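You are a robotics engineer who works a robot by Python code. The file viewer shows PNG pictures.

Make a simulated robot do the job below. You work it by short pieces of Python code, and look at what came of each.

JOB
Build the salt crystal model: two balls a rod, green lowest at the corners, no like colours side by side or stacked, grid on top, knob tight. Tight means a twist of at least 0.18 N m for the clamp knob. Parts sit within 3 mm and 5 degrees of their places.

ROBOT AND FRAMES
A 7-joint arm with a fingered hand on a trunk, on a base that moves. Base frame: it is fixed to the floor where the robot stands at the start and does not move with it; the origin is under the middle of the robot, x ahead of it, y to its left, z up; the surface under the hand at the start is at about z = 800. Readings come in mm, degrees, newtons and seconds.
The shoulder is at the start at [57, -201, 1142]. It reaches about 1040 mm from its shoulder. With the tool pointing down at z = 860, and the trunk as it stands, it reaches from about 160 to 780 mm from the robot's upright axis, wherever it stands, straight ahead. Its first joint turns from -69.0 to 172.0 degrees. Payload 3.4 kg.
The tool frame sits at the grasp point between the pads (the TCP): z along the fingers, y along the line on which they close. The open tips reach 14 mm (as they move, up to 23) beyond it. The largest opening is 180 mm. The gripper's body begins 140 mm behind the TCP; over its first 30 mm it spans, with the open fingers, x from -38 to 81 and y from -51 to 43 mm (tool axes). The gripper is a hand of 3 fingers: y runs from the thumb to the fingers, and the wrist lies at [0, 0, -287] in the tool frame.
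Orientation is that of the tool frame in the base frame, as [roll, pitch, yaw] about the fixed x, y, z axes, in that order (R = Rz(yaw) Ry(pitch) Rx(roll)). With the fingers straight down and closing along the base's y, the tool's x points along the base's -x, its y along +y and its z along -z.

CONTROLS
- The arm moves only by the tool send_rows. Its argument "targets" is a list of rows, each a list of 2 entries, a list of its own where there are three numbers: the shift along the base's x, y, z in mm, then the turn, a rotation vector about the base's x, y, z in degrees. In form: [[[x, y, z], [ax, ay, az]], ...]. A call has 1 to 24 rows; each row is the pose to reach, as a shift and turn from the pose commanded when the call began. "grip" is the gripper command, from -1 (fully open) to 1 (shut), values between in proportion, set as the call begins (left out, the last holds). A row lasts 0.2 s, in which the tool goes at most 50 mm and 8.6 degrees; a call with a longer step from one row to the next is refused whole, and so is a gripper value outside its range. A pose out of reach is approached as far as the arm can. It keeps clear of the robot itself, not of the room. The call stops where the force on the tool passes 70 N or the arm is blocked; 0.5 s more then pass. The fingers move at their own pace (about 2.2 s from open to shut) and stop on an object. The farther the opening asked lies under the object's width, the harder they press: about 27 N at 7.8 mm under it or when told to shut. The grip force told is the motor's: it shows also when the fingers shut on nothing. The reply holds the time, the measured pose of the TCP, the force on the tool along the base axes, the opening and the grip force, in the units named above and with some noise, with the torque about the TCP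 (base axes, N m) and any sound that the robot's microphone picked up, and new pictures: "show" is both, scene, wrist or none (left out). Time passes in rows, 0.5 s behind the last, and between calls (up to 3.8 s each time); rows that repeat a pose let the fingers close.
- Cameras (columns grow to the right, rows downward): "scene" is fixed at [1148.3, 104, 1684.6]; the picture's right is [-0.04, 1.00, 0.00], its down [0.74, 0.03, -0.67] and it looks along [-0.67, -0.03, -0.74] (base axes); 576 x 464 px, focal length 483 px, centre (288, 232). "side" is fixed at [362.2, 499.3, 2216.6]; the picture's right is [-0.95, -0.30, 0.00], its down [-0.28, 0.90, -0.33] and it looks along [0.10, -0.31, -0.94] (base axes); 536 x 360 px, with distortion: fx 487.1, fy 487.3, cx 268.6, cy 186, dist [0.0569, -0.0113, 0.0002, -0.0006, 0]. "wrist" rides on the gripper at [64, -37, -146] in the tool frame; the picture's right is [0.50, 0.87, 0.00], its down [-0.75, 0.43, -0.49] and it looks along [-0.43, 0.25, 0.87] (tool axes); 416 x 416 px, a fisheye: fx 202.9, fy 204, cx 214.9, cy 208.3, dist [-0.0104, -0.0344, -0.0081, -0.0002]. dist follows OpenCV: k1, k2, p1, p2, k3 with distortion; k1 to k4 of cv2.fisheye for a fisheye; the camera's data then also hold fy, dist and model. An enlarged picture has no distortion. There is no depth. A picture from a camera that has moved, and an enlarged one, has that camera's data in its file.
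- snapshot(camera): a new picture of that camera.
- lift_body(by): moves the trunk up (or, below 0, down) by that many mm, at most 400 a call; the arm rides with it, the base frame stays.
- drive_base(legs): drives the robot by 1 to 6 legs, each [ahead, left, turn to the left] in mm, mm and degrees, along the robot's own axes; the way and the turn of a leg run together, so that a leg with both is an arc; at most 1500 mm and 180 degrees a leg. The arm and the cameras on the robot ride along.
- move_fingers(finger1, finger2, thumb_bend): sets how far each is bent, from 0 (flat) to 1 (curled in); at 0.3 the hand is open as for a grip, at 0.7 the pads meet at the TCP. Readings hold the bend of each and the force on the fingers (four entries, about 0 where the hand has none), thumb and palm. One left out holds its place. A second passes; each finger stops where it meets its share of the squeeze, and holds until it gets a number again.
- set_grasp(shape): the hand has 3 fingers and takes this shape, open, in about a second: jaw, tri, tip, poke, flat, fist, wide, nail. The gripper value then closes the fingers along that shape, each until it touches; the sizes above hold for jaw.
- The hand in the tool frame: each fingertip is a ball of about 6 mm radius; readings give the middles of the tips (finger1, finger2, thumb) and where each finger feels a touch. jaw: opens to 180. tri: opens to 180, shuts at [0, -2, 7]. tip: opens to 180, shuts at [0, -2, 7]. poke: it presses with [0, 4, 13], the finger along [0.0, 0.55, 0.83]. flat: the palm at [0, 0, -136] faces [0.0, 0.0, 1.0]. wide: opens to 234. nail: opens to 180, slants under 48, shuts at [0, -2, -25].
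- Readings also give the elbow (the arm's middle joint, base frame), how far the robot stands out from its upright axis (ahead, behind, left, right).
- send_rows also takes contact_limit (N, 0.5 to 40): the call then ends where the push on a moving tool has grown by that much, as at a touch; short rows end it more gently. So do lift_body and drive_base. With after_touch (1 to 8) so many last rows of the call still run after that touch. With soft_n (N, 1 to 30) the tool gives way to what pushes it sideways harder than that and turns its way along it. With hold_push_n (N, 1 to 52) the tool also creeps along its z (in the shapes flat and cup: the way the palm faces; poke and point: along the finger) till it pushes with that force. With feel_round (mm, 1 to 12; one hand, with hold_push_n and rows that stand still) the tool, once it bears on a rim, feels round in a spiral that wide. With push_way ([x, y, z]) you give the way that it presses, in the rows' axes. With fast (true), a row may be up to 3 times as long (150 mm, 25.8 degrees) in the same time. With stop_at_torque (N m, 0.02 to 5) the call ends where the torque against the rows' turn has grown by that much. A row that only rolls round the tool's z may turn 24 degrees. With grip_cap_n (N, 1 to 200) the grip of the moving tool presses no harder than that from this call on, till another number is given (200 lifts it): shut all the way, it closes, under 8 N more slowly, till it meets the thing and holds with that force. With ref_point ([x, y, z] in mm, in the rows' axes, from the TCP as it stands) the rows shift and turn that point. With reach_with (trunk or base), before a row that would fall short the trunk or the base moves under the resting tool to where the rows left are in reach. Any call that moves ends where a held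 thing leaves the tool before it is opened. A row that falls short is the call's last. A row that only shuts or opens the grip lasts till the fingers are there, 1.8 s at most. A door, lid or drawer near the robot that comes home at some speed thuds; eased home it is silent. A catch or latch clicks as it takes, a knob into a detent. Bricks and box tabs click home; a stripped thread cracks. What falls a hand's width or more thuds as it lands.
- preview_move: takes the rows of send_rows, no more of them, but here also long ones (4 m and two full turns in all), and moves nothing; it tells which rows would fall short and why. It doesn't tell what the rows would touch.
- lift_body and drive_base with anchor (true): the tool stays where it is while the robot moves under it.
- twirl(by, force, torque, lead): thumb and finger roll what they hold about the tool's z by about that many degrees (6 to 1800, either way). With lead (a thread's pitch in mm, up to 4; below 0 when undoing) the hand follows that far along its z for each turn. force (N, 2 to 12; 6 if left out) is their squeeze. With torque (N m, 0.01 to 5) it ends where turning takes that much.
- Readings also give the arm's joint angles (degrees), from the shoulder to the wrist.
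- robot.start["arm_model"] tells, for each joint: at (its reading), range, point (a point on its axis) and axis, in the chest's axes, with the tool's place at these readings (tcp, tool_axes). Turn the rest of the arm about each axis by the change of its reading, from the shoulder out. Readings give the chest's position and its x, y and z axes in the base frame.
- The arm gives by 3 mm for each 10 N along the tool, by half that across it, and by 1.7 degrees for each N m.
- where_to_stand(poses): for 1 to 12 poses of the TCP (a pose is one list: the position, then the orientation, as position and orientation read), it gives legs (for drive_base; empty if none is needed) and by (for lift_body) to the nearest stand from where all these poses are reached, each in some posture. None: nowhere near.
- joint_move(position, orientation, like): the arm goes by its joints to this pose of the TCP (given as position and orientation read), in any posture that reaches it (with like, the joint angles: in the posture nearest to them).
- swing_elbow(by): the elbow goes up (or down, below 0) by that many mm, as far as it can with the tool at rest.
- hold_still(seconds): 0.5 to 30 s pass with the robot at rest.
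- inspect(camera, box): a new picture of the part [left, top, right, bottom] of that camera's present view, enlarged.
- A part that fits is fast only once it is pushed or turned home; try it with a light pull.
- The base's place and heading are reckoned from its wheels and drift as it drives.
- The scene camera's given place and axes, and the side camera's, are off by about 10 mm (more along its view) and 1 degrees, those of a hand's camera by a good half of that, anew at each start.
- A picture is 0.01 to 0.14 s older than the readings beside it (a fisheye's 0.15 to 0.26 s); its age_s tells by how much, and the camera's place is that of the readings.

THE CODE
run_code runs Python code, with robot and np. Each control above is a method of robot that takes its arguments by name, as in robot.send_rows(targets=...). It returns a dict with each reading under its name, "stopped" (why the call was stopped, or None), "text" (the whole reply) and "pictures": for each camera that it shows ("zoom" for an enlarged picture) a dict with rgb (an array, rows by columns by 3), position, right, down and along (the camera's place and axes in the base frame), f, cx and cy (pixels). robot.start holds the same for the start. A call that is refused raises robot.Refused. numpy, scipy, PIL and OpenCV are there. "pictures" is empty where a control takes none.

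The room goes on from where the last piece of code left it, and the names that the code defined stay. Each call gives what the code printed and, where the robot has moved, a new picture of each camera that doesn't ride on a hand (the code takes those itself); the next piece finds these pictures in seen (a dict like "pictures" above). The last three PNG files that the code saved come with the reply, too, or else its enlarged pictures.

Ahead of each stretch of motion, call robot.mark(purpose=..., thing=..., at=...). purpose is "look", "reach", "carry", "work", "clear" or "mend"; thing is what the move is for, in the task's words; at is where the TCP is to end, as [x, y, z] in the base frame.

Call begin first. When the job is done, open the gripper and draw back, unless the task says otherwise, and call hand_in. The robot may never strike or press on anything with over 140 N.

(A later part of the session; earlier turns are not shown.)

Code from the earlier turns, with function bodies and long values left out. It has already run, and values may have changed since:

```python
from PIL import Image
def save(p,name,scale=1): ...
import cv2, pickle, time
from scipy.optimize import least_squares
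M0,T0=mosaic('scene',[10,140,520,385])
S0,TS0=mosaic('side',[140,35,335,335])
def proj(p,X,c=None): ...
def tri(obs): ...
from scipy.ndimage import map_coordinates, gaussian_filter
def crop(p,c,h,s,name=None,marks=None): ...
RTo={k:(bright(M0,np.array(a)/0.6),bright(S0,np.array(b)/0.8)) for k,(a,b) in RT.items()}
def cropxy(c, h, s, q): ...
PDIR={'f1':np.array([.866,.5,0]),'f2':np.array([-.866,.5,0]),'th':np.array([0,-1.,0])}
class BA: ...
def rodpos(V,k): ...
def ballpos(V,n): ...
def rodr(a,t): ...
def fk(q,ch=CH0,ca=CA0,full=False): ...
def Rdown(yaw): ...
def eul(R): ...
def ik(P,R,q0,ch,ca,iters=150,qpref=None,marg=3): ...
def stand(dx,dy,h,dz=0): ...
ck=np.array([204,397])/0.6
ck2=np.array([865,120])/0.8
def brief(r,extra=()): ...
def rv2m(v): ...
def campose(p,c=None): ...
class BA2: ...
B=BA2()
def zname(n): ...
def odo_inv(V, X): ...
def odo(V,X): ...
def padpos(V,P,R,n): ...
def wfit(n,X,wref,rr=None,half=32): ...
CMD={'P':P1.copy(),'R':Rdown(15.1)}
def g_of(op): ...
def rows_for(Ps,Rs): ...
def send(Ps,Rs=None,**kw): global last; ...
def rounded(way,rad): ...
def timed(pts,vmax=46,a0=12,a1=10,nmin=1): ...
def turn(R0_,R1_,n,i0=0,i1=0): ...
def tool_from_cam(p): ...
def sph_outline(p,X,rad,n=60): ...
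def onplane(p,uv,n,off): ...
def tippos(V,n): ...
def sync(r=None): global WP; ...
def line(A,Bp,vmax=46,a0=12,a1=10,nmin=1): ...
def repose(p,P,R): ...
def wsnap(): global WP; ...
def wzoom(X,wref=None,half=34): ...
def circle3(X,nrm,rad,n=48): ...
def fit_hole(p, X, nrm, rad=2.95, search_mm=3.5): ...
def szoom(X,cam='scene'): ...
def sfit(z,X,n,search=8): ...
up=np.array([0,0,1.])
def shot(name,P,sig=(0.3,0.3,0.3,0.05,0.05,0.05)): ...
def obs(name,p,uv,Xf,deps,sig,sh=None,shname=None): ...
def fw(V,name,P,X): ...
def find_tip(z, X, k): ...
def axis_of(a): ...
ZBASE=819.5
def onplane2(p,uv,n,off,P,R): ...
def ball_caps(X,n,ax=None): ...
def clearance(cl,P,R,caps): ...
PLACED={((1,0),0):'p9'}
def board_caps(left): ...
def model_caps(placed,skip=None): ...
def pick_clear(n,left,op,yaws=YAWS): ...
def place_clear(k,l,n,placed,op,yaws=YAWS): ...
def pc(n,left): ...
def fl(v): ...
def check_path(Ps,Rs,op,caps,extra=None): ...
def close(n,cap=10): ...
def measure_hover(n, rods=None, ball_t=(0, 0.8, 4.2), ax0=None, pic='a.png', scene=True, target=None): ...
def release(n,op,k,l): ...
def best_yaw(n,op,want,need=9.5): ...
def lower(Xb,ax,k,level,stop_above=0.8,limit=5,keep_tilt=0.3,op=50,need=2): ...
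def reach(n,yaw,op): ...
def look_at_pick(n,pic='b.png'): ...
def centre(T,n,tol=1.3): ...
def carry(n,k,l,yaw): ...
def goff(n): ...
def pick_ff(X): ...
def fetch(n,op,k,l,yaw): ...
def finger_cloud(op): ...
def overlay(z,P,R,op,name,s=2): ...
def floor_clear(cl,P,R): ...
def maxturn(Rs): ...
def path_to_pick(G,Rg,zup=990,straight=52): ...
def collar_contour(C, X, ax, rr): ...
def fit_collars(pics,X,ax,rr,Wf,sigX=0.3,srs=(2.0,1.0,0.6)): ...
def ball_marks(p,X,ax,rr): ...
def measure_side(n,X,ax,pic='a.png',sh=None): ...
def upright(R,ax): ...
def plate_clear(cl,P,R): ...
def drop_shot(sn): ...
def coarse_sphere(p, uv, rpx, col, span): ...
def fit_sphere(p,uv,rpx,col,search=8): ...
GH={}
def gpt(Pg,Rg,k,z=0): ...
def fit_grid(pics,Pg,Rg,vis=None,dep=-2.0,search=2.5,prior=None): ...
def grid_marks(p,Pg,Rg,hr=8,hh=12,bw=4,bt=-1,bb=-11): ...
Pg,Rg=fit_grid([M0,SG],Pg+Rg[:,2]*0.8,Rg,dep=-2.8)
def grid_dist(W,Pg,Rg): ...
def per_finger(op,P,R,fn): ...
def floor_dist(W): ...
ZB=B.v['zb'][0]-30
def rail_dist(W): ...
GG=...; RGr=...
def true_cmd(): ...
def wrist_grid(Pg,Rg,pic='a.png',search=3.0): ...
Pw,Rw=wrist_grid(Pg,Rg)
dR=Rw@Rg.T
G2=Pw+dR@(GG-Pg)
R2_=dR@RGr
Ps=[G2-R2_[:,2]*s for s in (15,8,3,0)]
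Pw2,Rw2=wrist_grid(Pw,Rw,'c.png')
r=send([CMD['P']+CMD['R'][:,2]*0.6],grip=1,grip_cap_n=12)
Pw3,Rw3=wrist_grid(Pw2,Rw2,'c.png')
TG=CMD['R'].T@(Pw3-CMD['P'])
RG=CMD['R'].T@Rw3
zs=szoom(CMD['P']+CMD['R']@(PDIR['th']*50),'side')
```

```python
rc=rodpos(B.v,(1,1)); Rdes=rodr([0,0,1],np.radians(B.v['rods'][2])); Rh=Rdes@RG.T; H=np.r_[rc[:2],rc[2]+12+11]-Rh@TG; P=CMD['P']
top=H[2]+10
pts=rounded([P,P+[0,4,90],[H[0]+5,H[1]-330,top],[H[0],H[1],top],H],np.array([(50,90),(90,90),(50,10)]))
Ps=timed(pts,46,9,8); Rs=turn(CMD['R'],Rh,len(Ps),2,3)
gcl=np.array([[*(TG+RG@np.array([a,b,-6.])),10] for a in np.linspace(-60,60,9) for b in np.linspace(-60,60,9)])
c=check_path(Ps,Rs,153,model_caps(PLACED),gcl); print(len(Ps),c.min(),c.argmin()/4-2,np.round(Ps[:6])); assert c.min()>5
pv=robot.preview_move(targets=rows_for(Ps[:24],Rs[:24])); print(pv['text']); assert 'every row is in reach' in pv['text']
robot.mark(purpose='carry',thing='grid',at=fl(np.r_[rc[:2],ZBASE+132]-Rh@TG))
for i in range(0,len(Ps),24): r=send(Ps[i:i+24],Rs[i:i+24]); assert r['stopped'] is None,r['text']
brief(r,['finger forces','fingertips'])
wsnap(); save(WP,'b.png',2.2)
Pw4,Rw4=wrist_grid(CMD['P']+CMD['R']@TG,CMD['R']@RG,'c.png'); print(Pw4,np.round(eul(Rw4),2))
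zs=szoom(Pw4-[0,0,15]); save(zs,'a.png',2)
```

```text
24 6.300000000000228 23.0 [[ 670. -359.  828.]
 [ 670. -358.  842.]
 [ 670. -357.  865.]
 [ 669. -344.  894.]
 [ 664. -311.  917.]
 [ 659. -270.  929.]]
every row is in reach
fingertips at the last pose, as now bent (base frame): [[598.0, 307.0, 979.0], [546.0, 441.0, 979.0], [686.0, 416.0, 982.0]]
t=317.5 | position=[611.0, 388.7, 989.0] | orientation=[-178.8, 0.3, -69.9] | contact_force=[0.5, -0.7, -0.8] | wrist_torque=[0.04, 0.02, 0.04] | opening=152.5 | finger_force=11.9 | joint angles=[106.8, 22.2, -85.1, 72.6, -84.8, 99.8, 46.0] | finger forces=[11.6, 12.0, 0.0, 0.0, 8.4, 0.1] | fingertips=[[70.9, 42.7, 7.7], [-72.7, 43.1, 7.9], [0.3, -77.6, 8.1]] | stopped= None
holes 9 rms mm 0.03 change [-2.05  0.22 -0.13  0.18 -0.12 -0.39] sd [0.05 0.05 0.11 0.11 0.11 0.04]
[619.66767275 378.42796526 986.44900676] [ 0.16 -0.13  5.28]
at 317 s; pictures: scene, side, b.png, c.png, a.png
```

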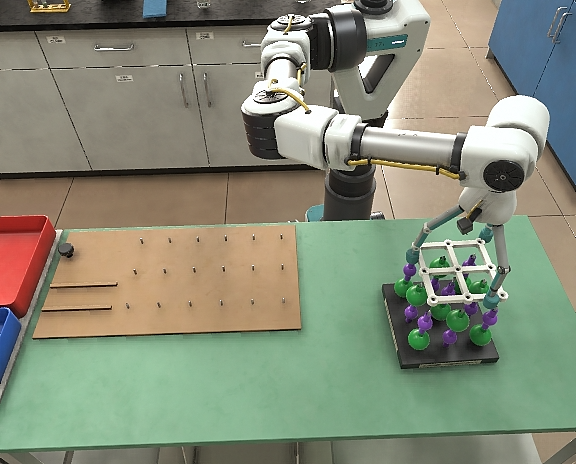

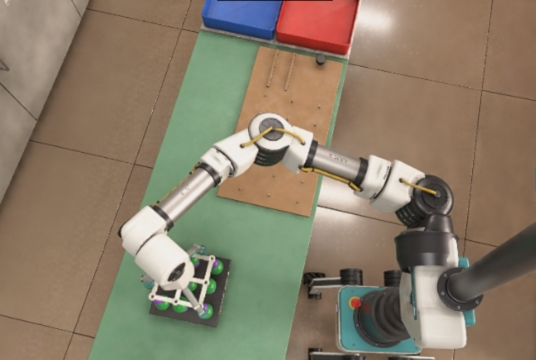

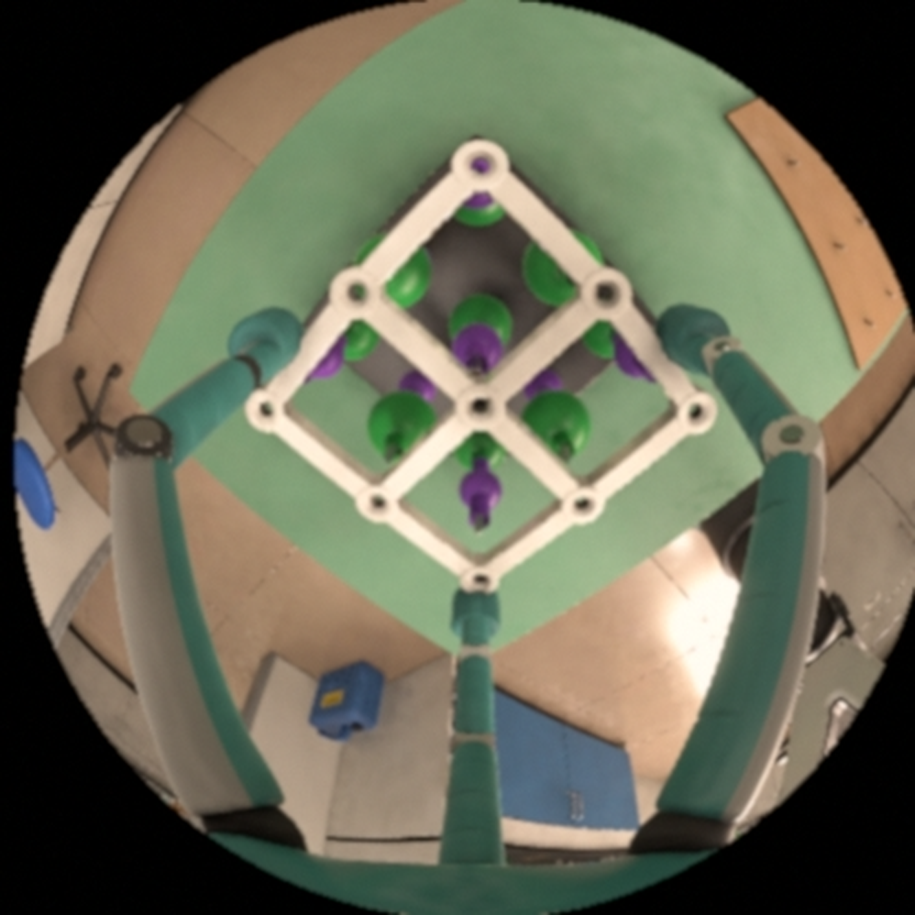

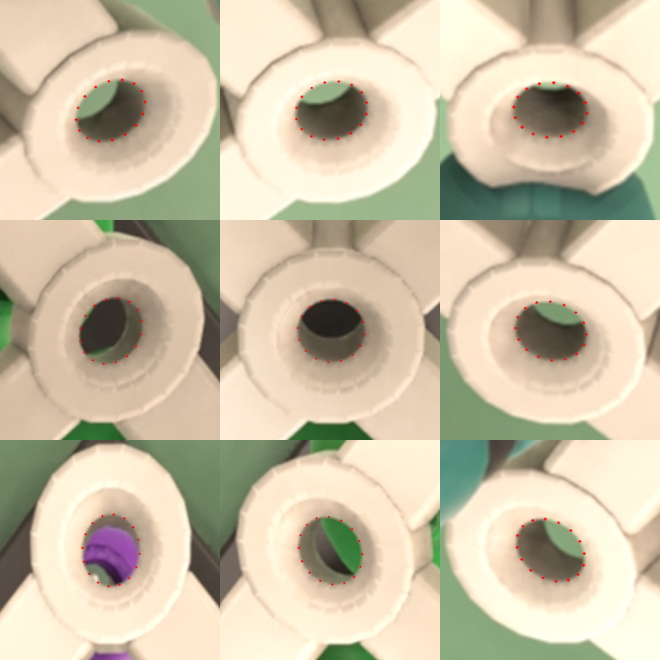

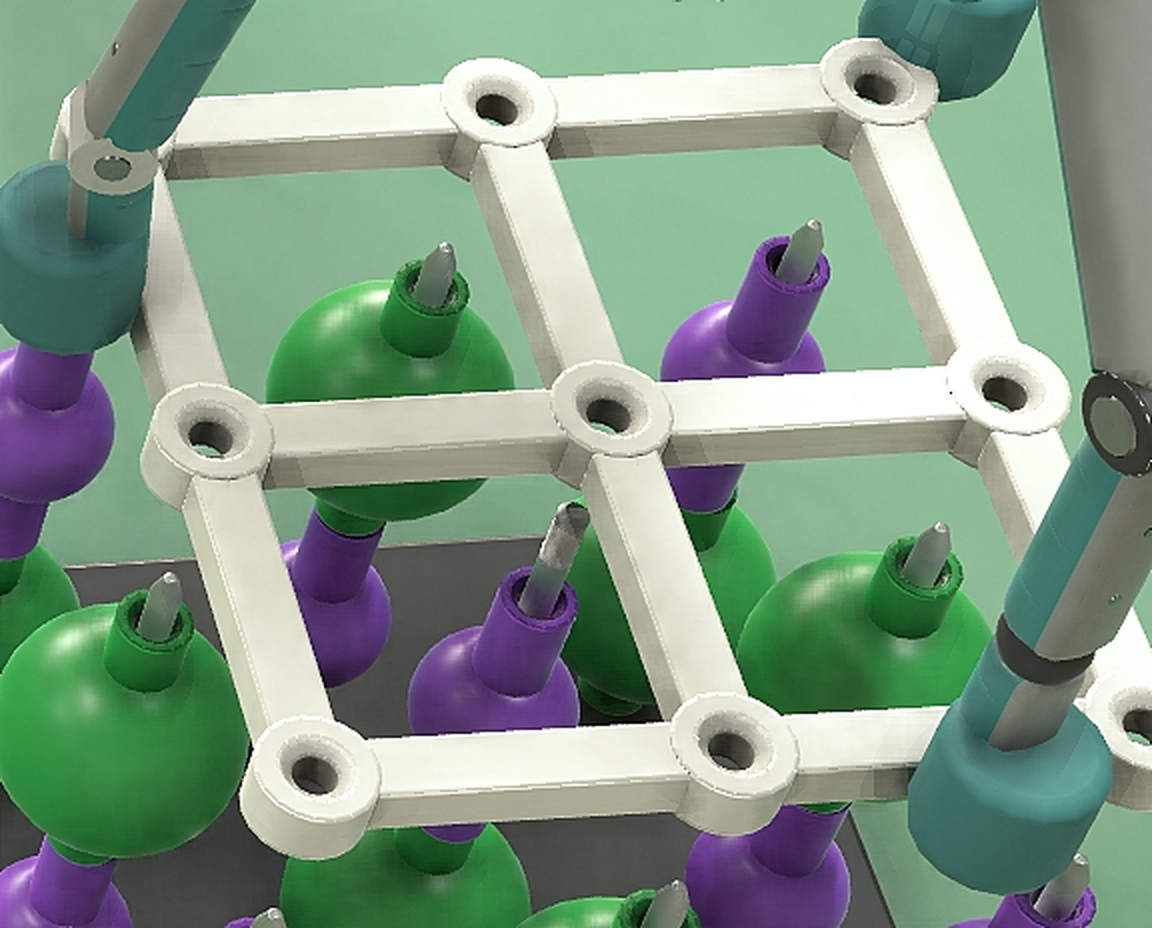

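```python
def joint_grid(Pg0,Rg0,pic='a.png'):
    wsnap(); P=CMD['P'].copy(); wd=[]; sd_=[]
    for k in GH:
        z=wzoom(gpt(Pg0,Rg0,k),WP,30); X=gpt(Pg0,Rg0,k,-2.8); h=fit_hole(z,X,Rg0[:,2],3.2,2.0); ppm=np.linalg.norm(proj(z,X+Rg0[:,0])-proj(z,X))*.5+np.linalg.norm(proj(z,X+Rg0[:,1])-proj(z,X))*.5
        if h[2]>0.15 and abs(h[1]-3.2)<0.35: wd.append((z,k,h[0],ppm))
    zs=szoom(Pg0-[0,0,10]); cl=finger_cloud(153); Wf=np.c_[P+cl[:,:3]@CMD['R'].T,cl[:,3]]; C=campose(zs)[1]
    for k in GH:
        X=gpt(Pg0,Rg0,k,-2.8); uv=proj(zs,X); d=X-C; L=np.linalg.norm(d); d/=L; t=np.clip((Wf[:,:3]-C)@d,0,L)
        if uv.min()<25 or (uv>np.array([551,439])).any() or (np.linalg.norm(Wf[:,:3]-C-t[:,None]*d,axis=1)-Wf[:,3]).min()<3: continue
        h=fit_hole(zs,X,Rg0[:,2],3.2,2.0)
        if h[2]>0.15 and abs(h[1]-3.2)<0.35: sd_.append((zs,k,h[0],zs['f']/L))
    def res(x):
        R=rv2m(np.radians(x[3:6]))@Rg0; Pp=Pg0+x[:3]; Ri=rv2m(-np.radians(x[9:12]+B.v['crot']))
        return np.concatenate([(proj(p,P+Ri@(gpt(Pp,R,k,-2.8)-P-x[6:9]))-uv)/ppm/0.12 for p,k,uv,ppm in wd]+[(proj(p,gpt(Pp,R,k,-2.8))-uv)/ppm/0.12 for p,k,uv,ppm in sd_]+[x[6:9]/0.5,x[9:12]/0.1])
    s=least_squares(res,np.zeros(12),loss='soft_l1'); sd=np.sqrt(np.diag(np.linalg.inv(s.jac.T@s.jac)))
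    Pn,Rn=Pg0+s.x[:3],rv2m(np.radians(s.x[3:6]))@Rg0
    print(len(wd),len(sd_),'rms',(np.sqrt((s.fun[:-6]**2).mean())*0.12).round(2),'grid',Pn.round(2),np.round(eul(Rn),2),'hand err',s.x[6:].round(2),'sd',sd[:6].round(2))
    crop(zs,[288,232],230,2.2,pic,marks=np.vstack([proj(zs,circle3(gpt(Pn,Rn,k),Rn[:,2],8.5,16)) for k in GH]+[proj(zs,rodpos(B.v,k)) for k in RTo]))
    return Pn,Rn
Pn,Rn=joint_grid(Pw4,Rw4); B.show('rods'); print([np.round((gpt(Pn,Rn,k,-12)-rodpos(B.v,k))[:2],1).tolist() for k in GH])
```

```text
9 7 rms 0.02 grid [619.36 378.64 986.77] [ 0.16 -0.22  5.07] hand err [-0.26  0.24  0.38 -0.02  0.01 -0.18] sd [0.32 0.17 0.43 0.09 0.08 0.04]
rods [621.71 378.2    5.68  59.88 952.24 963.58] +- [0.11 0.11 0.04 0.04 0.32 0.38]
[[-3.1, 0.9], [-2.5, 1.1], [-1.9, 1.3], [-2.9, 0.3], [-2.3, 0.5], [-1.7, 0.7], [-2.8, -0.3], [-2.1, -0.1], [-1.5, 0.0]]
at 317 s; pictures: a.png
```

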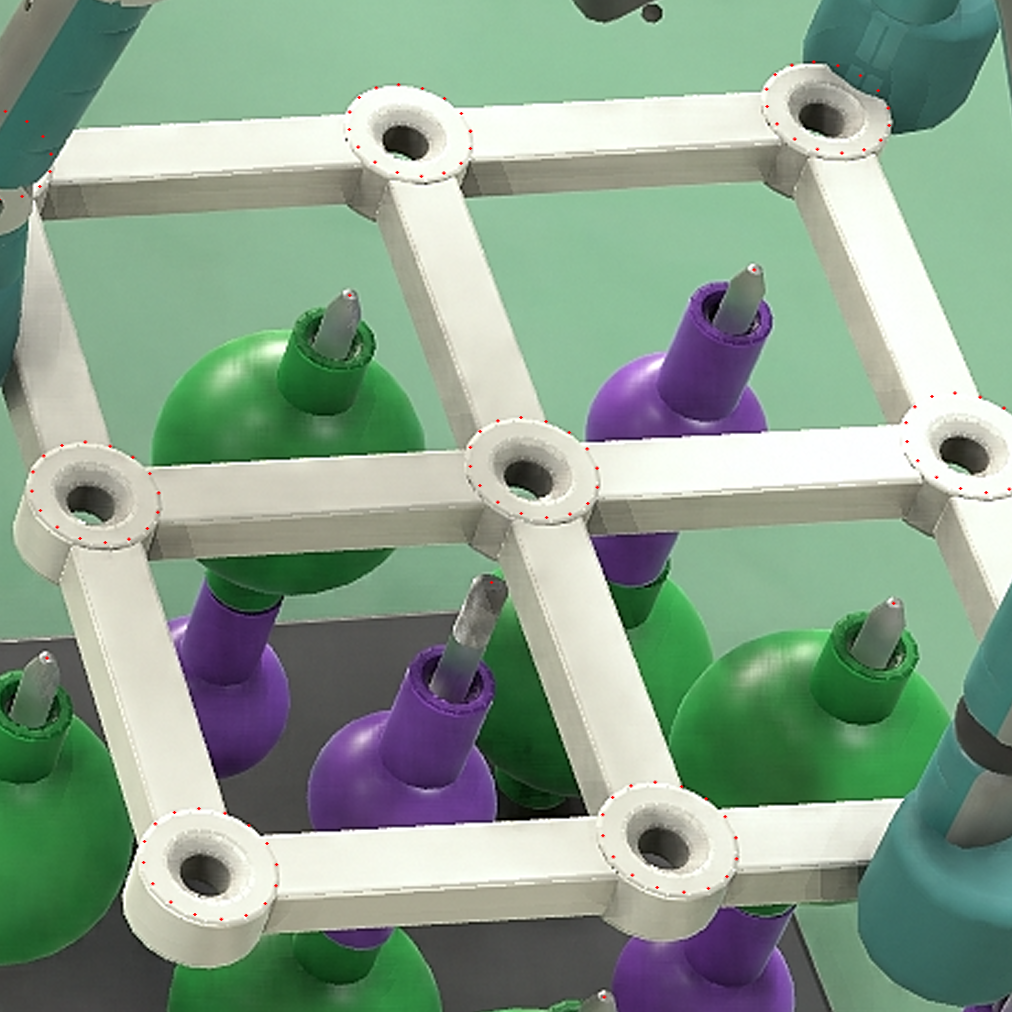

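```python
rc=rodpos(B.v,(1,1)); Rdes=rodr([0,0,1],np.radians(B.v['rods'][2])); dR=Rdes@Rn.T; off=dR@(CMD['P']-Pn); Rh=dR@CMD['R']
zs_=[983,979,970,960,952.6]
Ps=[np.r_[rc[:2],z]+off for z in zs_]
r=send(Ps,[Rh]*len(Ps),contact_limit=6); print(r['text'])
zs=szoom(np.r_[rc[:2],945]); save(zs,'b.png',2)
Pn2,Rn2=joint_grid(np.r_[rc[:2],952.6+(CMD['P']-Ps[-1])[2]],Rdes)
```

```text
t: 319.6
position: [615.2, 388.0, 955.2]
orientation: [-179.0, -0.1, -69.2]
contact_force: [0.2, 0.8, -0.4]
wrist_torque: [0.0, -0.03, -0.04]
opening: 152.4
finger_force: 12.1
shape: jaw
bend: [0.36, 0.35, 0.37]
finger forces: [11.5, 12.1, 0.1, 0.0, 7.6, 0.0]
fingertips: [[71.7, 44.6, 7.4], [-71.8, 43.7, 7.4], [0.3, -77.6, 8.1]]
touch: [[66.7, 42.7, 8.2], [-69.3, 43.0, 7.5], [-0.9, -74.8, 6.6]]
joint angles: [106.0, 22.8, -88.0, 73.7, -84.7, 96.6, 45.4]
elbow: [493.5, 51.6, 1196.2]
joints allow a turn about the tool's z of: [130.0, -210.0]
trunk travel left (down, up): [-250.0, 292.0]
robot x, y, heading: [4.3, 256.0, 14.6]
stands out: [721.0, 286.0, 267.0, 398.0]
chest position: [47.2, 261.2, 1140.8]
chest axes: [[0.9577, 0.2565, -0.1305], [-0.2583, 0.9661, 0.0029], [0.1268, 0.0309, 0.9914]]
9 6 rms 0.31 grid [621.81 377.95 952.3 ] [-0.05 -0.08  5.99] hand err [ 0.2   0.18 -0.09 -0.01 -0.04 -0.03] sd [0.28 0.15 0.38 0.1  0.1  0.05]
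at 320 s; pictures: scene, side, b.png, a.png
```

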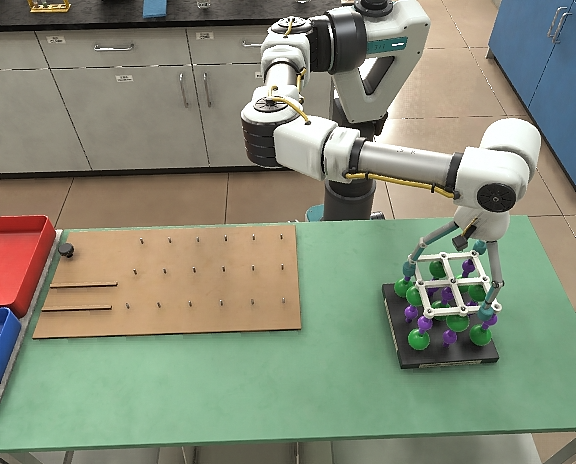

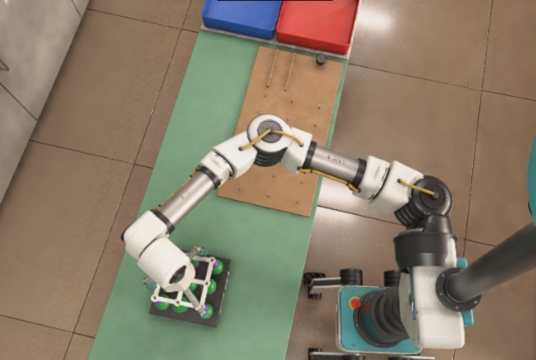

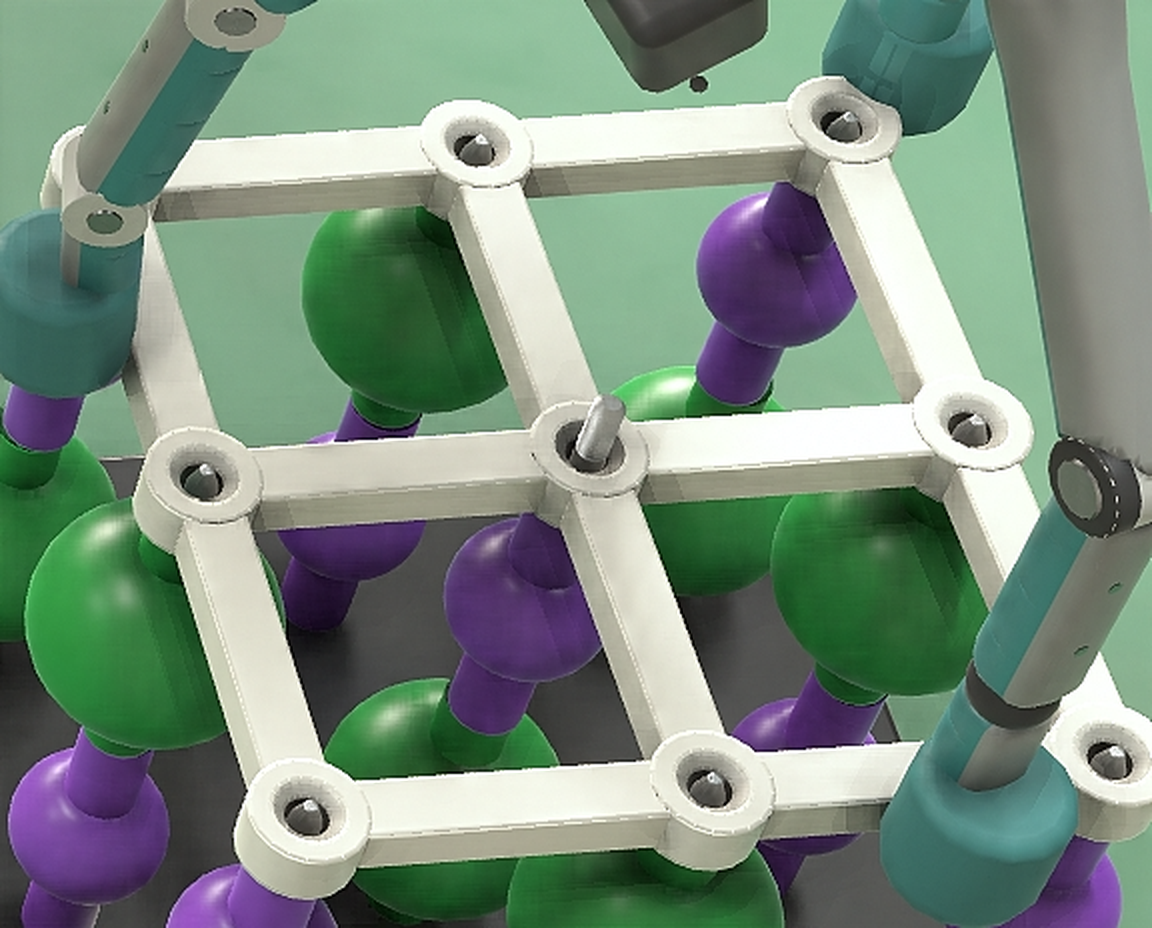

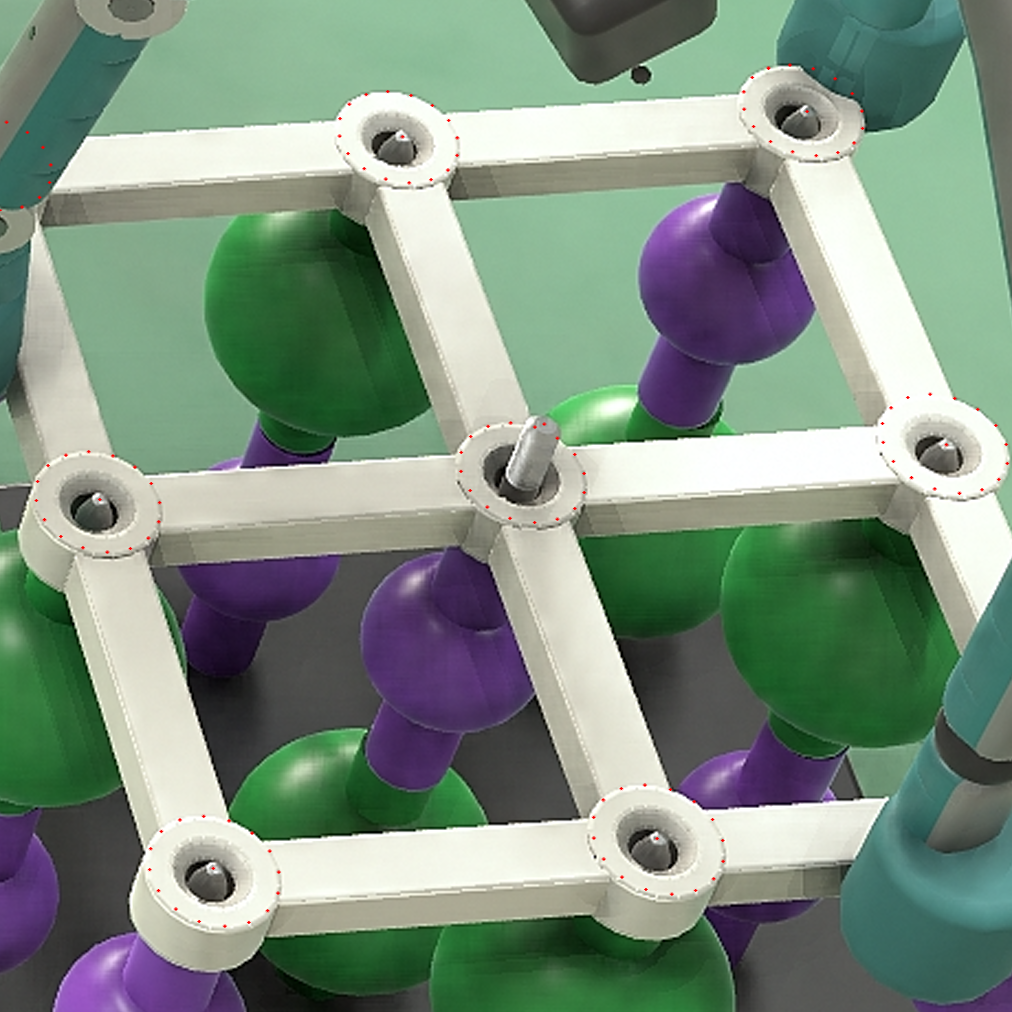

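```python
kz=szoom(np.array([464,-443,825.])); kd=szoom(np.array([464,-443,825.]),'side')
Kt,e=tri([(M0,cropxy(ck,70,5,(314,278))),(S0,cropxy(ck2,70,5,(1058-700,299)))]); print(Kt,e,ZB)
def knob_marks(p,Kt,ax=up,rt=13.8,rh=16,hh=13,rs=7.5,H=None):
    H=H or KH
    return proj(p,np.vstack([circle3(Kt,ax,rt,24),circle3(Kt-1.5*ax,ax,rh,24),circle3(Kt-hh*ax,ax,rh,24),circle3(Kt-H*ax,ax,rs,16)]))
KH=Kt[2]-ZB; print(KH)
Image.fromarray(np.hstack([crop(kz,proj(kz,Kt-8*up),65,5.5,marks=knob_marks(kz,Kt)),crop(kd,proj(kd,Kt-8*up),65,5.5,marks=knob_marks(kd,Kt))])).save('a.png')
```

```text
[ 462.36975615 -441.98952125  835.22328149] [0.09696882042977158, 0.0969688204296053] 807.6170940078177
27.60618747970591
at 320 s; pictures: a.png
```

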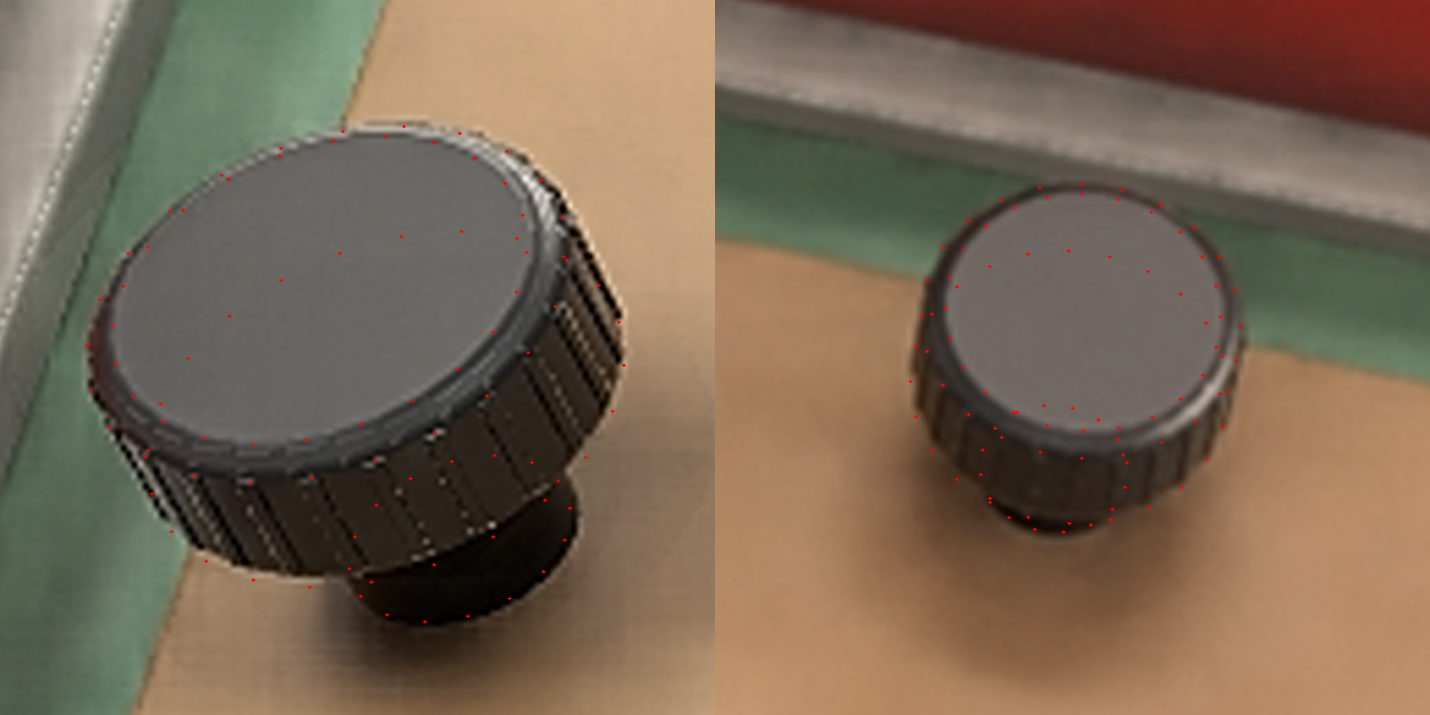

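```python
KH=28.0; Kt=np.array([462.4,-442.0,835.4])
P=CMD['P'].copy(); E=P+[0,0,38]
robot.mark(purpose='clear',thing='grid',at=fl(E))
r=send([P,P]+line(P,E,25,8,10),grip=g_of(168)); brief(r); assert r['stopped'] is None
Rk=Rdown(180); GK=Kt+[0,0,0.6]; P=CMD['P']
pts=rounded([P,[P[0]-30,P[1]-200,1003],[GK[0],GK[1]+0,GK[2]+125],GK],np.array([(80,100),(130,65)]))
for v in np.arange(49,10,-1.):
    Ps=timed(pts,v,16,9); i1=sum(1 for q in Ps if q[2]<GK[2]+70); Rs=turn(CMD['R'],Rk,len(Ps),1,i1)
    if maxturn(Rs)<8.3: break
def bin_dist(W):
    wall=-502.8+(W[:,0]-385.7)*(15.5/240); q=np.c_[W[:,1]-wall-2,W[:,2]-860]; return np.linalg.norm(np.maximum(q,0),axis=1)+np.minimum(q.max(1),0)
print(len(Ps),min(check_path(Ps,Rs,o,model_caps(PLACED)).min() for o in (44,100,168)),'bins',min(per_finger(46,p_,r_,bin_dist).min() for p_,r_ in zip(Ps,Rs)),'floor',per_finger(44,GK,Rk,floor_dist))
pv=robot.preview_move(targets=rows_for(Ps[:24],Rs[:24])); print(pv['text']); assert 'every row is in reach' in pv['text'] and len(Ps)<=24
robot.mark(purpose='reach',thing='clamp knob',at=fl(GK))
r=send(Ps,Rs,grip=g_of(48)); brief(r,['fingertips']); assert r['stopped'] is None
wsnap(); z=wzoom(Kt,WP,45); crop(z,[208,208],208,2,'a.png',marks=knob_marks(z,Kt,up,14.3,16,12,8))
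```

```text
t=321.9 | position=[613.9, 389.4, 991.8] | orientation=[-179.0, -0.1, -69.1] | contact_force=[0.1, 0.4, 0.9] | wrist_torque=[0.0, 0.0, 0.01] | opening=167.3 | finger_force=0.1 | joint angles=[108.7, 22.1, -86.8, 71.9, -83.2, 99.6, 44.6] | stopped= None
24 19.836270886113446 bins 14.818393829873031 floor [10.17381557  9.73196194 11.90522069]
every row is in reach
fingertips at the last pose, as now bent (base frame): [[540.0, -488.0, 829.0], [384.0, -488.0, 829.0], [462.0, -352.0, 829.0]]
t=327.1 | position=[462.8, -441.1, 836.8] | orientation=[-179.9, 0.0, -0.1] | contact_force=[-0.2, 0.0, 0.0] | wrist_torque=[0.01, 0.01, 0.02] | opening=48.2 | finger_force=0.1 | joint angles=[96.8, 107.9, -91.3, 67.2, -89.3, 88.3, -115.7] | fingertips=[[26.1, 15.1, 6.6], [-26.1, 15.5, 8.7], [-0.5, -29.5, 7.1]] | stopped= None
at 327 s; pictures: scene, side, a.png
```

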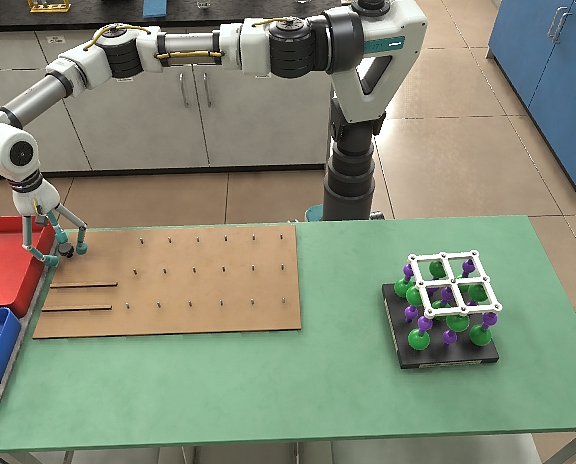

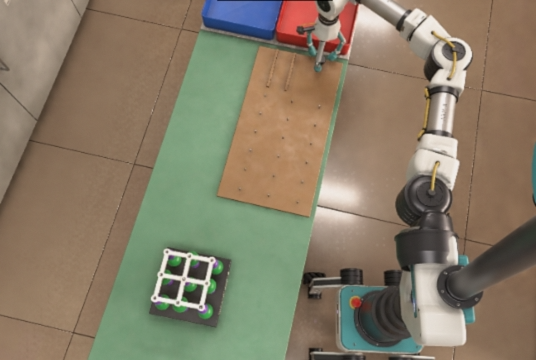

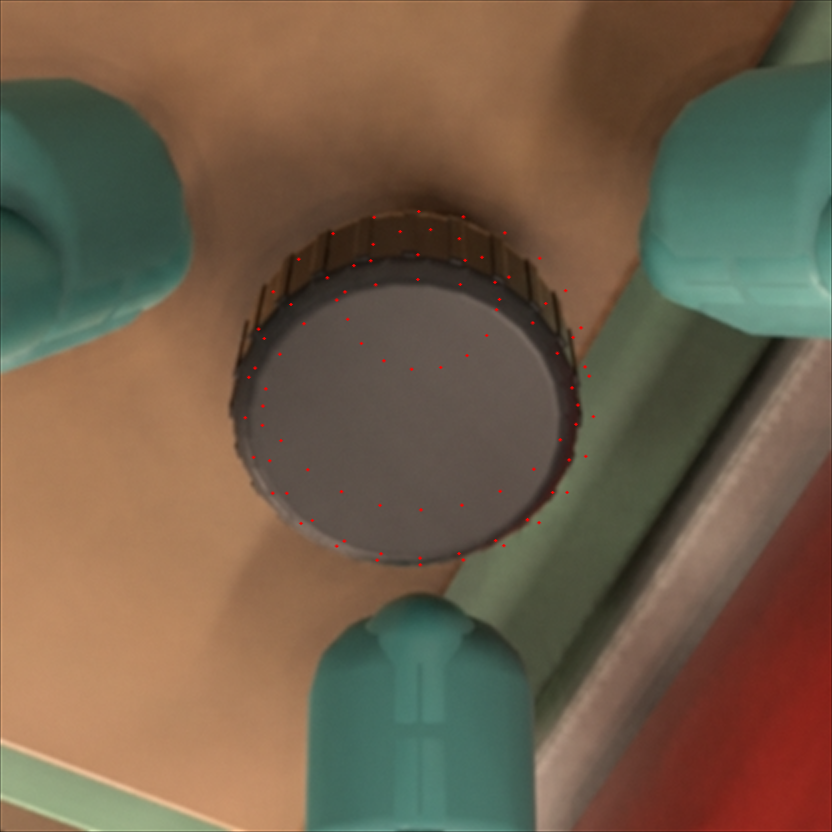

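```python
def knob_contour(C,K,ax):
    e1=np.cross(ax,K-C); e1/=np.linalg.norm(e1); e2=np.cross(ax,e1); v=(C-K)/np.linalg.norm(C-K); out=[]
    for a in np.linspace(0,2*np.pi,48,endpoint=False):
        rd=np.cos(a)*e1+np.sin(a)*e2; near=rd@v>0
        if near: out.append((0.,KRT,rd,rd))
        elif abs(np.sin(a))<2: out.append((-KCH,15.9,rd,rd))
        if near and abs(np.sin(a))>0.25: out.append((-11.7,15.85,rd,rd-ax*abs(np.sin(a)))); out.append((-KH,7.9,rd,rd-ax*abs(np.sin(a))))
    for sd in (1,-1):
        for s in np.arange(-11,-2,1.): out.append((s,15.95,sd*e1,sd*e1))
        for s in np.arange(-27,-13,1.): out.append((s,7.95,sd*e1,sd*e1))
    return out
KRT,KCH=14.3,1.5
def fit_knob(pics,K,ax,op,srs=(2.0,1.0,0.5),sigT=3,sigZ=2):
    cl=finger_cloud(op)[:-6]; Wf=np.c_[CMD['P']+cl[:,:3]@CMD['R'].T,cl[:,3]]; K0=K.copy(); ax0=ax.copy()
    for sr in srs:
        data=[]
        for p in pics:
            C=campose(p)[1]; ch=[gaussian_filter(p['rgb'][...,i].astype(np.float32),1.0) for i in range(3)]
            for s,rad,rd,od in knob_contour(C,K,ax):
                Y=K+s*ax+rad*rd; d=Y-C; L=np.linalg.norm(d); d/=L
                if s<-12.5:
                    t=((K-12*ax-C)@ax)/(d@ax)
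                    if np.linalg.norm(C+t*d-(K-12*ax))<17: continue
                t=np.clip((Wf[:,:3]-C)@d,0,L)
                if (np.linalg.norm(Wf[:,:3]-C-t[:,None]*d,axis=1)-Wf[:,3]).min()<0.5: continue
                uv=proj(p,Y); tg=proj(p,Y+0.1*(np.cross(ax,rd) if (s in (0.,-KCH,-11.7,-KH)) else ax))-uv; nv=np.array([tg[1],-tg[0]])/np.linalg.norm(tg)
                o=proj(p,Y+0.1*od)-uv; nv*=np.sign(nv@o); ppm=p['f']/L
                sr_=min(sr,1.0) if s==0 else sr
                ss=np.linspace(-sr_,sr_,41)*ppm; q=uv+ss[:,None]*nv
                if q.min()<2 or (q>=np.array(p['rgb'].shape[1::-1])-2).any(): continue
                g=np.sqrt(sum(np.gradient(map_coordinates(c_,[q[:,1],q[:,0]],order=3))**2 for c_ in ch)); i=np.argmax(g)
                if 0<i<40: data.append((p,s,rad,rd,q[i],nv,ppm))
        e1=np.cross(ax,[1,0,0]); e1/=np.linalg.norm(e1); e2=np.cross(ax,e1)
        def res(x):
            dR=rv2m(np.radians(x[3]*e1+x[4]*e2))
            return np.r_[[(proj(p,K+x[:3]+dR@(s*ax+rad*rd))-q)@nv/ppm/0.2 for p,s,rad,rd,q,nv,ppm in data],(K+x[:3]-K0)/[3,3,sigZ],np.degrees(dR@ax-ax0)/sigT]
        so=least_squares(res,np.zeros(5),loss='cauchy'); K=K+so.x[:3]; ax=rv2m(np.radians(so.x[3]*e1+so.x[4]*e2))@ax
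    print('knob points',[sum(1 for d in data if d[0] is p) for p in pics],'good',int((abs(so.fun[:-6])<1.2).sum()),'sd',np.sqrt(np.diag(np.linalg.inv(so.jac.T@so.jac))).round(2))
    return K,ax
def kmarks(p,K,ax): return proj(p,np.array([K+s*ax+rad*rd for s,rad,rd,od in knob_contour(campose(p)[1],K,ax)]))
wsnap(); z=wzoom(Kt,WP,45); Kw,aw=fit_knob([z],Kt,up,48); print((Kw-Kt).round(2),np.degrees(aw[:2]).round(1),'in tool',(CMD['R'].T@(Kw-CMD['P'])).round(2))
K1,a1=fit_knob([kz,kd],Kt,up,170); print((K1-Kt).round(2),np.degrees(a1[:2]).round(1))
crop(z,[208,208],150,2.5,'a.png',marks=kmarks(z,Kw,aw))
```

```text
knob points [82] good 62 sd [0.18 0.11 0.41 0.5  0.56]
[-0.28  1.06  1.44] [-1.5 -2. ] in tool [-0.28 -1.06 -0.84]
knob points [77, 27] good 83 sd [0.07 0.08 0.11 0.23 0.25]
[-0.51  0.39 -0.12] [-0.4  1. ]
at 327 s; pictures: a.png
```

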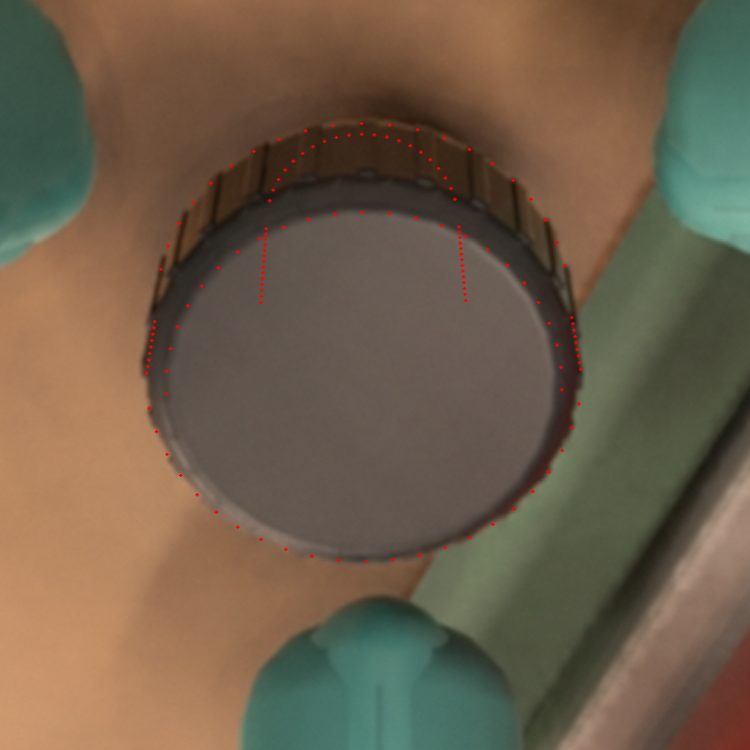

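```python
KP=dict(rt=14.3,ch=1.5,rh=15.95,hb=11.7,rb=15.85,rs=7.95,H=28.)
def kp_sr(tag,s,KP):
    return {'top':(0.,KP['rt']),'far':(-KP['ch'],KP['rh']),'hb':(-KP['hb'],KP['rb']),'sb':(-KP['H'],KP['rs']),'side':(s,KP['rh']),'stem':(s,KP['rs'])}[tag]
def knob_contour(C,K,ax):
    e1=np.cross(ax,K-C); e1/=np.linalg.norm(e1); e2=np.cross(ax,e1); v=(C-K)/np.linalg.norm(C-K); out=[]
    for a in np.linspace(0,2*np.pi,48,endpoint=False):
        rd=np.cos(a)*e1+np.sin(a)*e2; near=rd@v>1e-6
        out.append(('top' if near else 'far',0,rd))
        if near and abs(np.sin(a))>0.25: out+= [('hb',0,rd),('sb',0,rd)]
    for sd in (1,-1):
        out+=[('side',s,sd*e1) for s in np.arange(-11,-2,1.)]+[('stem',s,sd*e1) for s in np.arange(-27,-13,1.)]
    return out
def knob_edges(p,K,ax,sr,Wf):
    C=campose(p)[1]; ch=[gaussian_filter(p['rgb'][...,i].astype(np.float32),1.0) for i in range(3)]; data=[]
    for tag,s0,rd in knob_contour(C,K,ax):
        s,rad=kp_sr(tag,s0,KP); Y=K+s*ax+rad*rd; d=Y-C; L=np.linalg.norm(d); d/=L
        if s<-12.5:
            t=((K-12*ax-C)@ax)/(d@ax)
            if np.linalg.norm(C+t*d-(K-12*ax))<17: continue
        if Wf is not None:
            t=np.clip((Wf[:,:3]-C)@d,0,L)
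            if (np.linalg.norm(Wf[:,:3]-C-t[:,None]*d,axis=1)-Wf[:,3]).min()<0.5: continue
        uv=proj(p,Y); tg=proj(p,Y+0.1*(ax if tag in('side','stem') else np.cross(ax,rd)))-uv; nv=np.array([tg[1],-tg[0]])/np.linalg.norm(tg); ppm=p['f']/L
        sr_=min(sr,0.9) if tag=='top' else sr; ss=np.linspace(-sr_,sr_,41)*ppm; q=uv+ss[:,None]*nv
        if q.min()<2 or (q>=np.array(p['rgb'].shape[1::-1])-2).any(): continue
        g=np.sqrt(sum(np.gradient(map_coordinates(c_,[q[:,1],q[:,0]],order=3))**2 for c_ in ch)); i=np.argmax(g)
        if 0<i<40: data.append((p,tag,s0,rd,q[i],nv,ppm))
    return data
def kres(data,K,ax,dR,KP):
    o=[]
    for p,tag,s0,rd,q,nv,ppm in data:
        s,rad=kp_sr(tag,s0,KP); o.append((proj(p,K+dR@(s*ax+rad*rd))-q)@nv/ppm/0.2)
    return np.array(o)
Ka=Kt+[-0.3,0.3,0]; Kb=Kt+[-0.6,0.9,0.5]
for sr in (1.2,0.7,0.5):
    da=knob_edges(kz,Ka,up,sr,None)+knob_edges(kd,Ka,up,sr,None); db=knob_edges(z,Kb,up,sr,None); k0=dict(KP); ks=list(KP); nom=np.array([14.3,1.5,16,11.8,15.9,8,28])
    def res(x):
        kp=dict(zip(ks,x[6:])); return np.r_[kres(da,Ka+x[:3],up,np.eye(3),kp),kres(db,Kb+x[3:6],up,np.eye(3),kp),(x[6:]-nom)/0.4,(Kb+x[3:6]-Ka-x[:3])/1.0]
    s=least_squares(res,np.r_[np.zeros(6),list(KP.values())],loss='cauchy'); Ka=Ka+s.x[:3]; Kb=Kb+s.x[3:6]; KP=dict(zip(ks,s.x[6:]))
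print({k:round(v,2) for k,v in KP.items()},Ka.round(2),Kb.round(2),(abs(s.fun)<1.2).mean())
def fit_knob(pics,K,ax,op,srs=(2.0,1.0,0.5),sigT=4,sigZ=2):
    cl=finger_cloud(op)[:-6]; Wf=np.c_[CMD['P']+cl[:,:3]@CMD['R'].T,cl[:,3]]; K0=K.copy(); ax0=ax.copy()
    for sr in srs:
        data=sum([knob_edges(p,K,ax,sr,Wf) for p in pics],[]); e1=np.cross(ax,[1,0,0]); e1/=np.linalg.norm(e1); e2=np.cross(ax,e1)
        def res(x):
            dR=rv2m(np.radians(x[3]*e1+x[4]*e2)); return np.r_[kres(data,K+x[:3],ax,dR,KP),(K+x[:3]-K0)/[3,3,sigZ],np.degrees(dR@ax-ax0)/sigT]
        so=least_squares(res,np.zeros(5),loss='cauchy'); K=K+so.x[:3]; ax=rv2m(np.radians(so.x[3]*e1+so.x[4]*e2))@ax
    print('knob points',[sum(1 for d in data if d[0] is p) for p in pics],'good',int((abs(so.fun[:-6])<1.2).sum()),'sd',np.sqrt(np.diag(np.linalg.inv(so.jac.T@so.jac))).round(2))
    return K,ax
def kmarks(p,K,ax): return proj(p,np.array([K+kp_sr(t,s0,KP)[0]*ax+kp_sr(t,s0,KP)[1]*rd for t,s0,rd in knob_contour(campose(p)[1],K,ax)]))
Kw,aw=fit_knob([z],Kb,up,48); print('check tilt',np.degrees(aw[:2]).round(2))
Tk=CMD['R'].T@(Kb-CMD['P']); print('in tool',Tk.round(2))
d=CMD['R']@np.array([Tk[0],Tk[1],0])*0.8
r=send([CMD['P']+d]*3,grip=1,grip_cap_n=7); brief(r,['finger forces','fingertips'])
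wsnap(); z2=wzoom(Kt,WP,45); Kh,ah=fit_knob([z2],CMD['P']+CMD['R']@[0,0,-0.5],up,29); print('in tool',(CMD['R'].T@(Kh-CMD['P'])).round(2),'tilt',np.degrees(ah[:2]).round(2))
crop(z2,[208,208],170,2.4,'a.png',marks=kmarks(z2,Kh,ah))
```

```text
{'rt': np.float64(13.98), 'ch': np.float64(2.45), 'rh': np.float64(16.3), 'hb': np.float64(12.22), 'rb': np.float64(15.9), 'rs': np.float64(7.85), 'H': np.float64(28.03)} [ 462.13 -441.97  835.38] [ 461.9  -440.9   836.09] 0.8847583643122676
knob points [86] good 71 sd [0.14 0.08 0.33 0.43 0.43]
check tilt [ 0.47 -0.69]
in tool [-0.5  -1.1  -0.09]
t=328.5 | position=[462.7, -441.9, 836.6] | orientation=[-179.9, 0.0, -0.1] | contact_force=[0.7, -0.3, -0.1] | wrist_torque=[0.0, 0.0, -0.03] | opening=27.2 | finger_force=5.1 | joint angles=[96.8, 108.1, -91.3, 67.5, -89.3, 88.2, -115.5] | finger forces=[4.1, 4.8, 0.1, 0.0, 4.7, 0.0] | fingertips=[[18.4, 9.4, 7.1], [-17.0, 9.8, 8.0], [-0.1, -19.3, 7.0]] | stopped= None
knob points [63] good 53 sd [0.16 0.1  0.41 0.52 0.58]
in tool [ 0.56 -0.86 -0.77] tilt [ 0.24 -0.26]
at 329 s; pictures: scene, side, a.png
```

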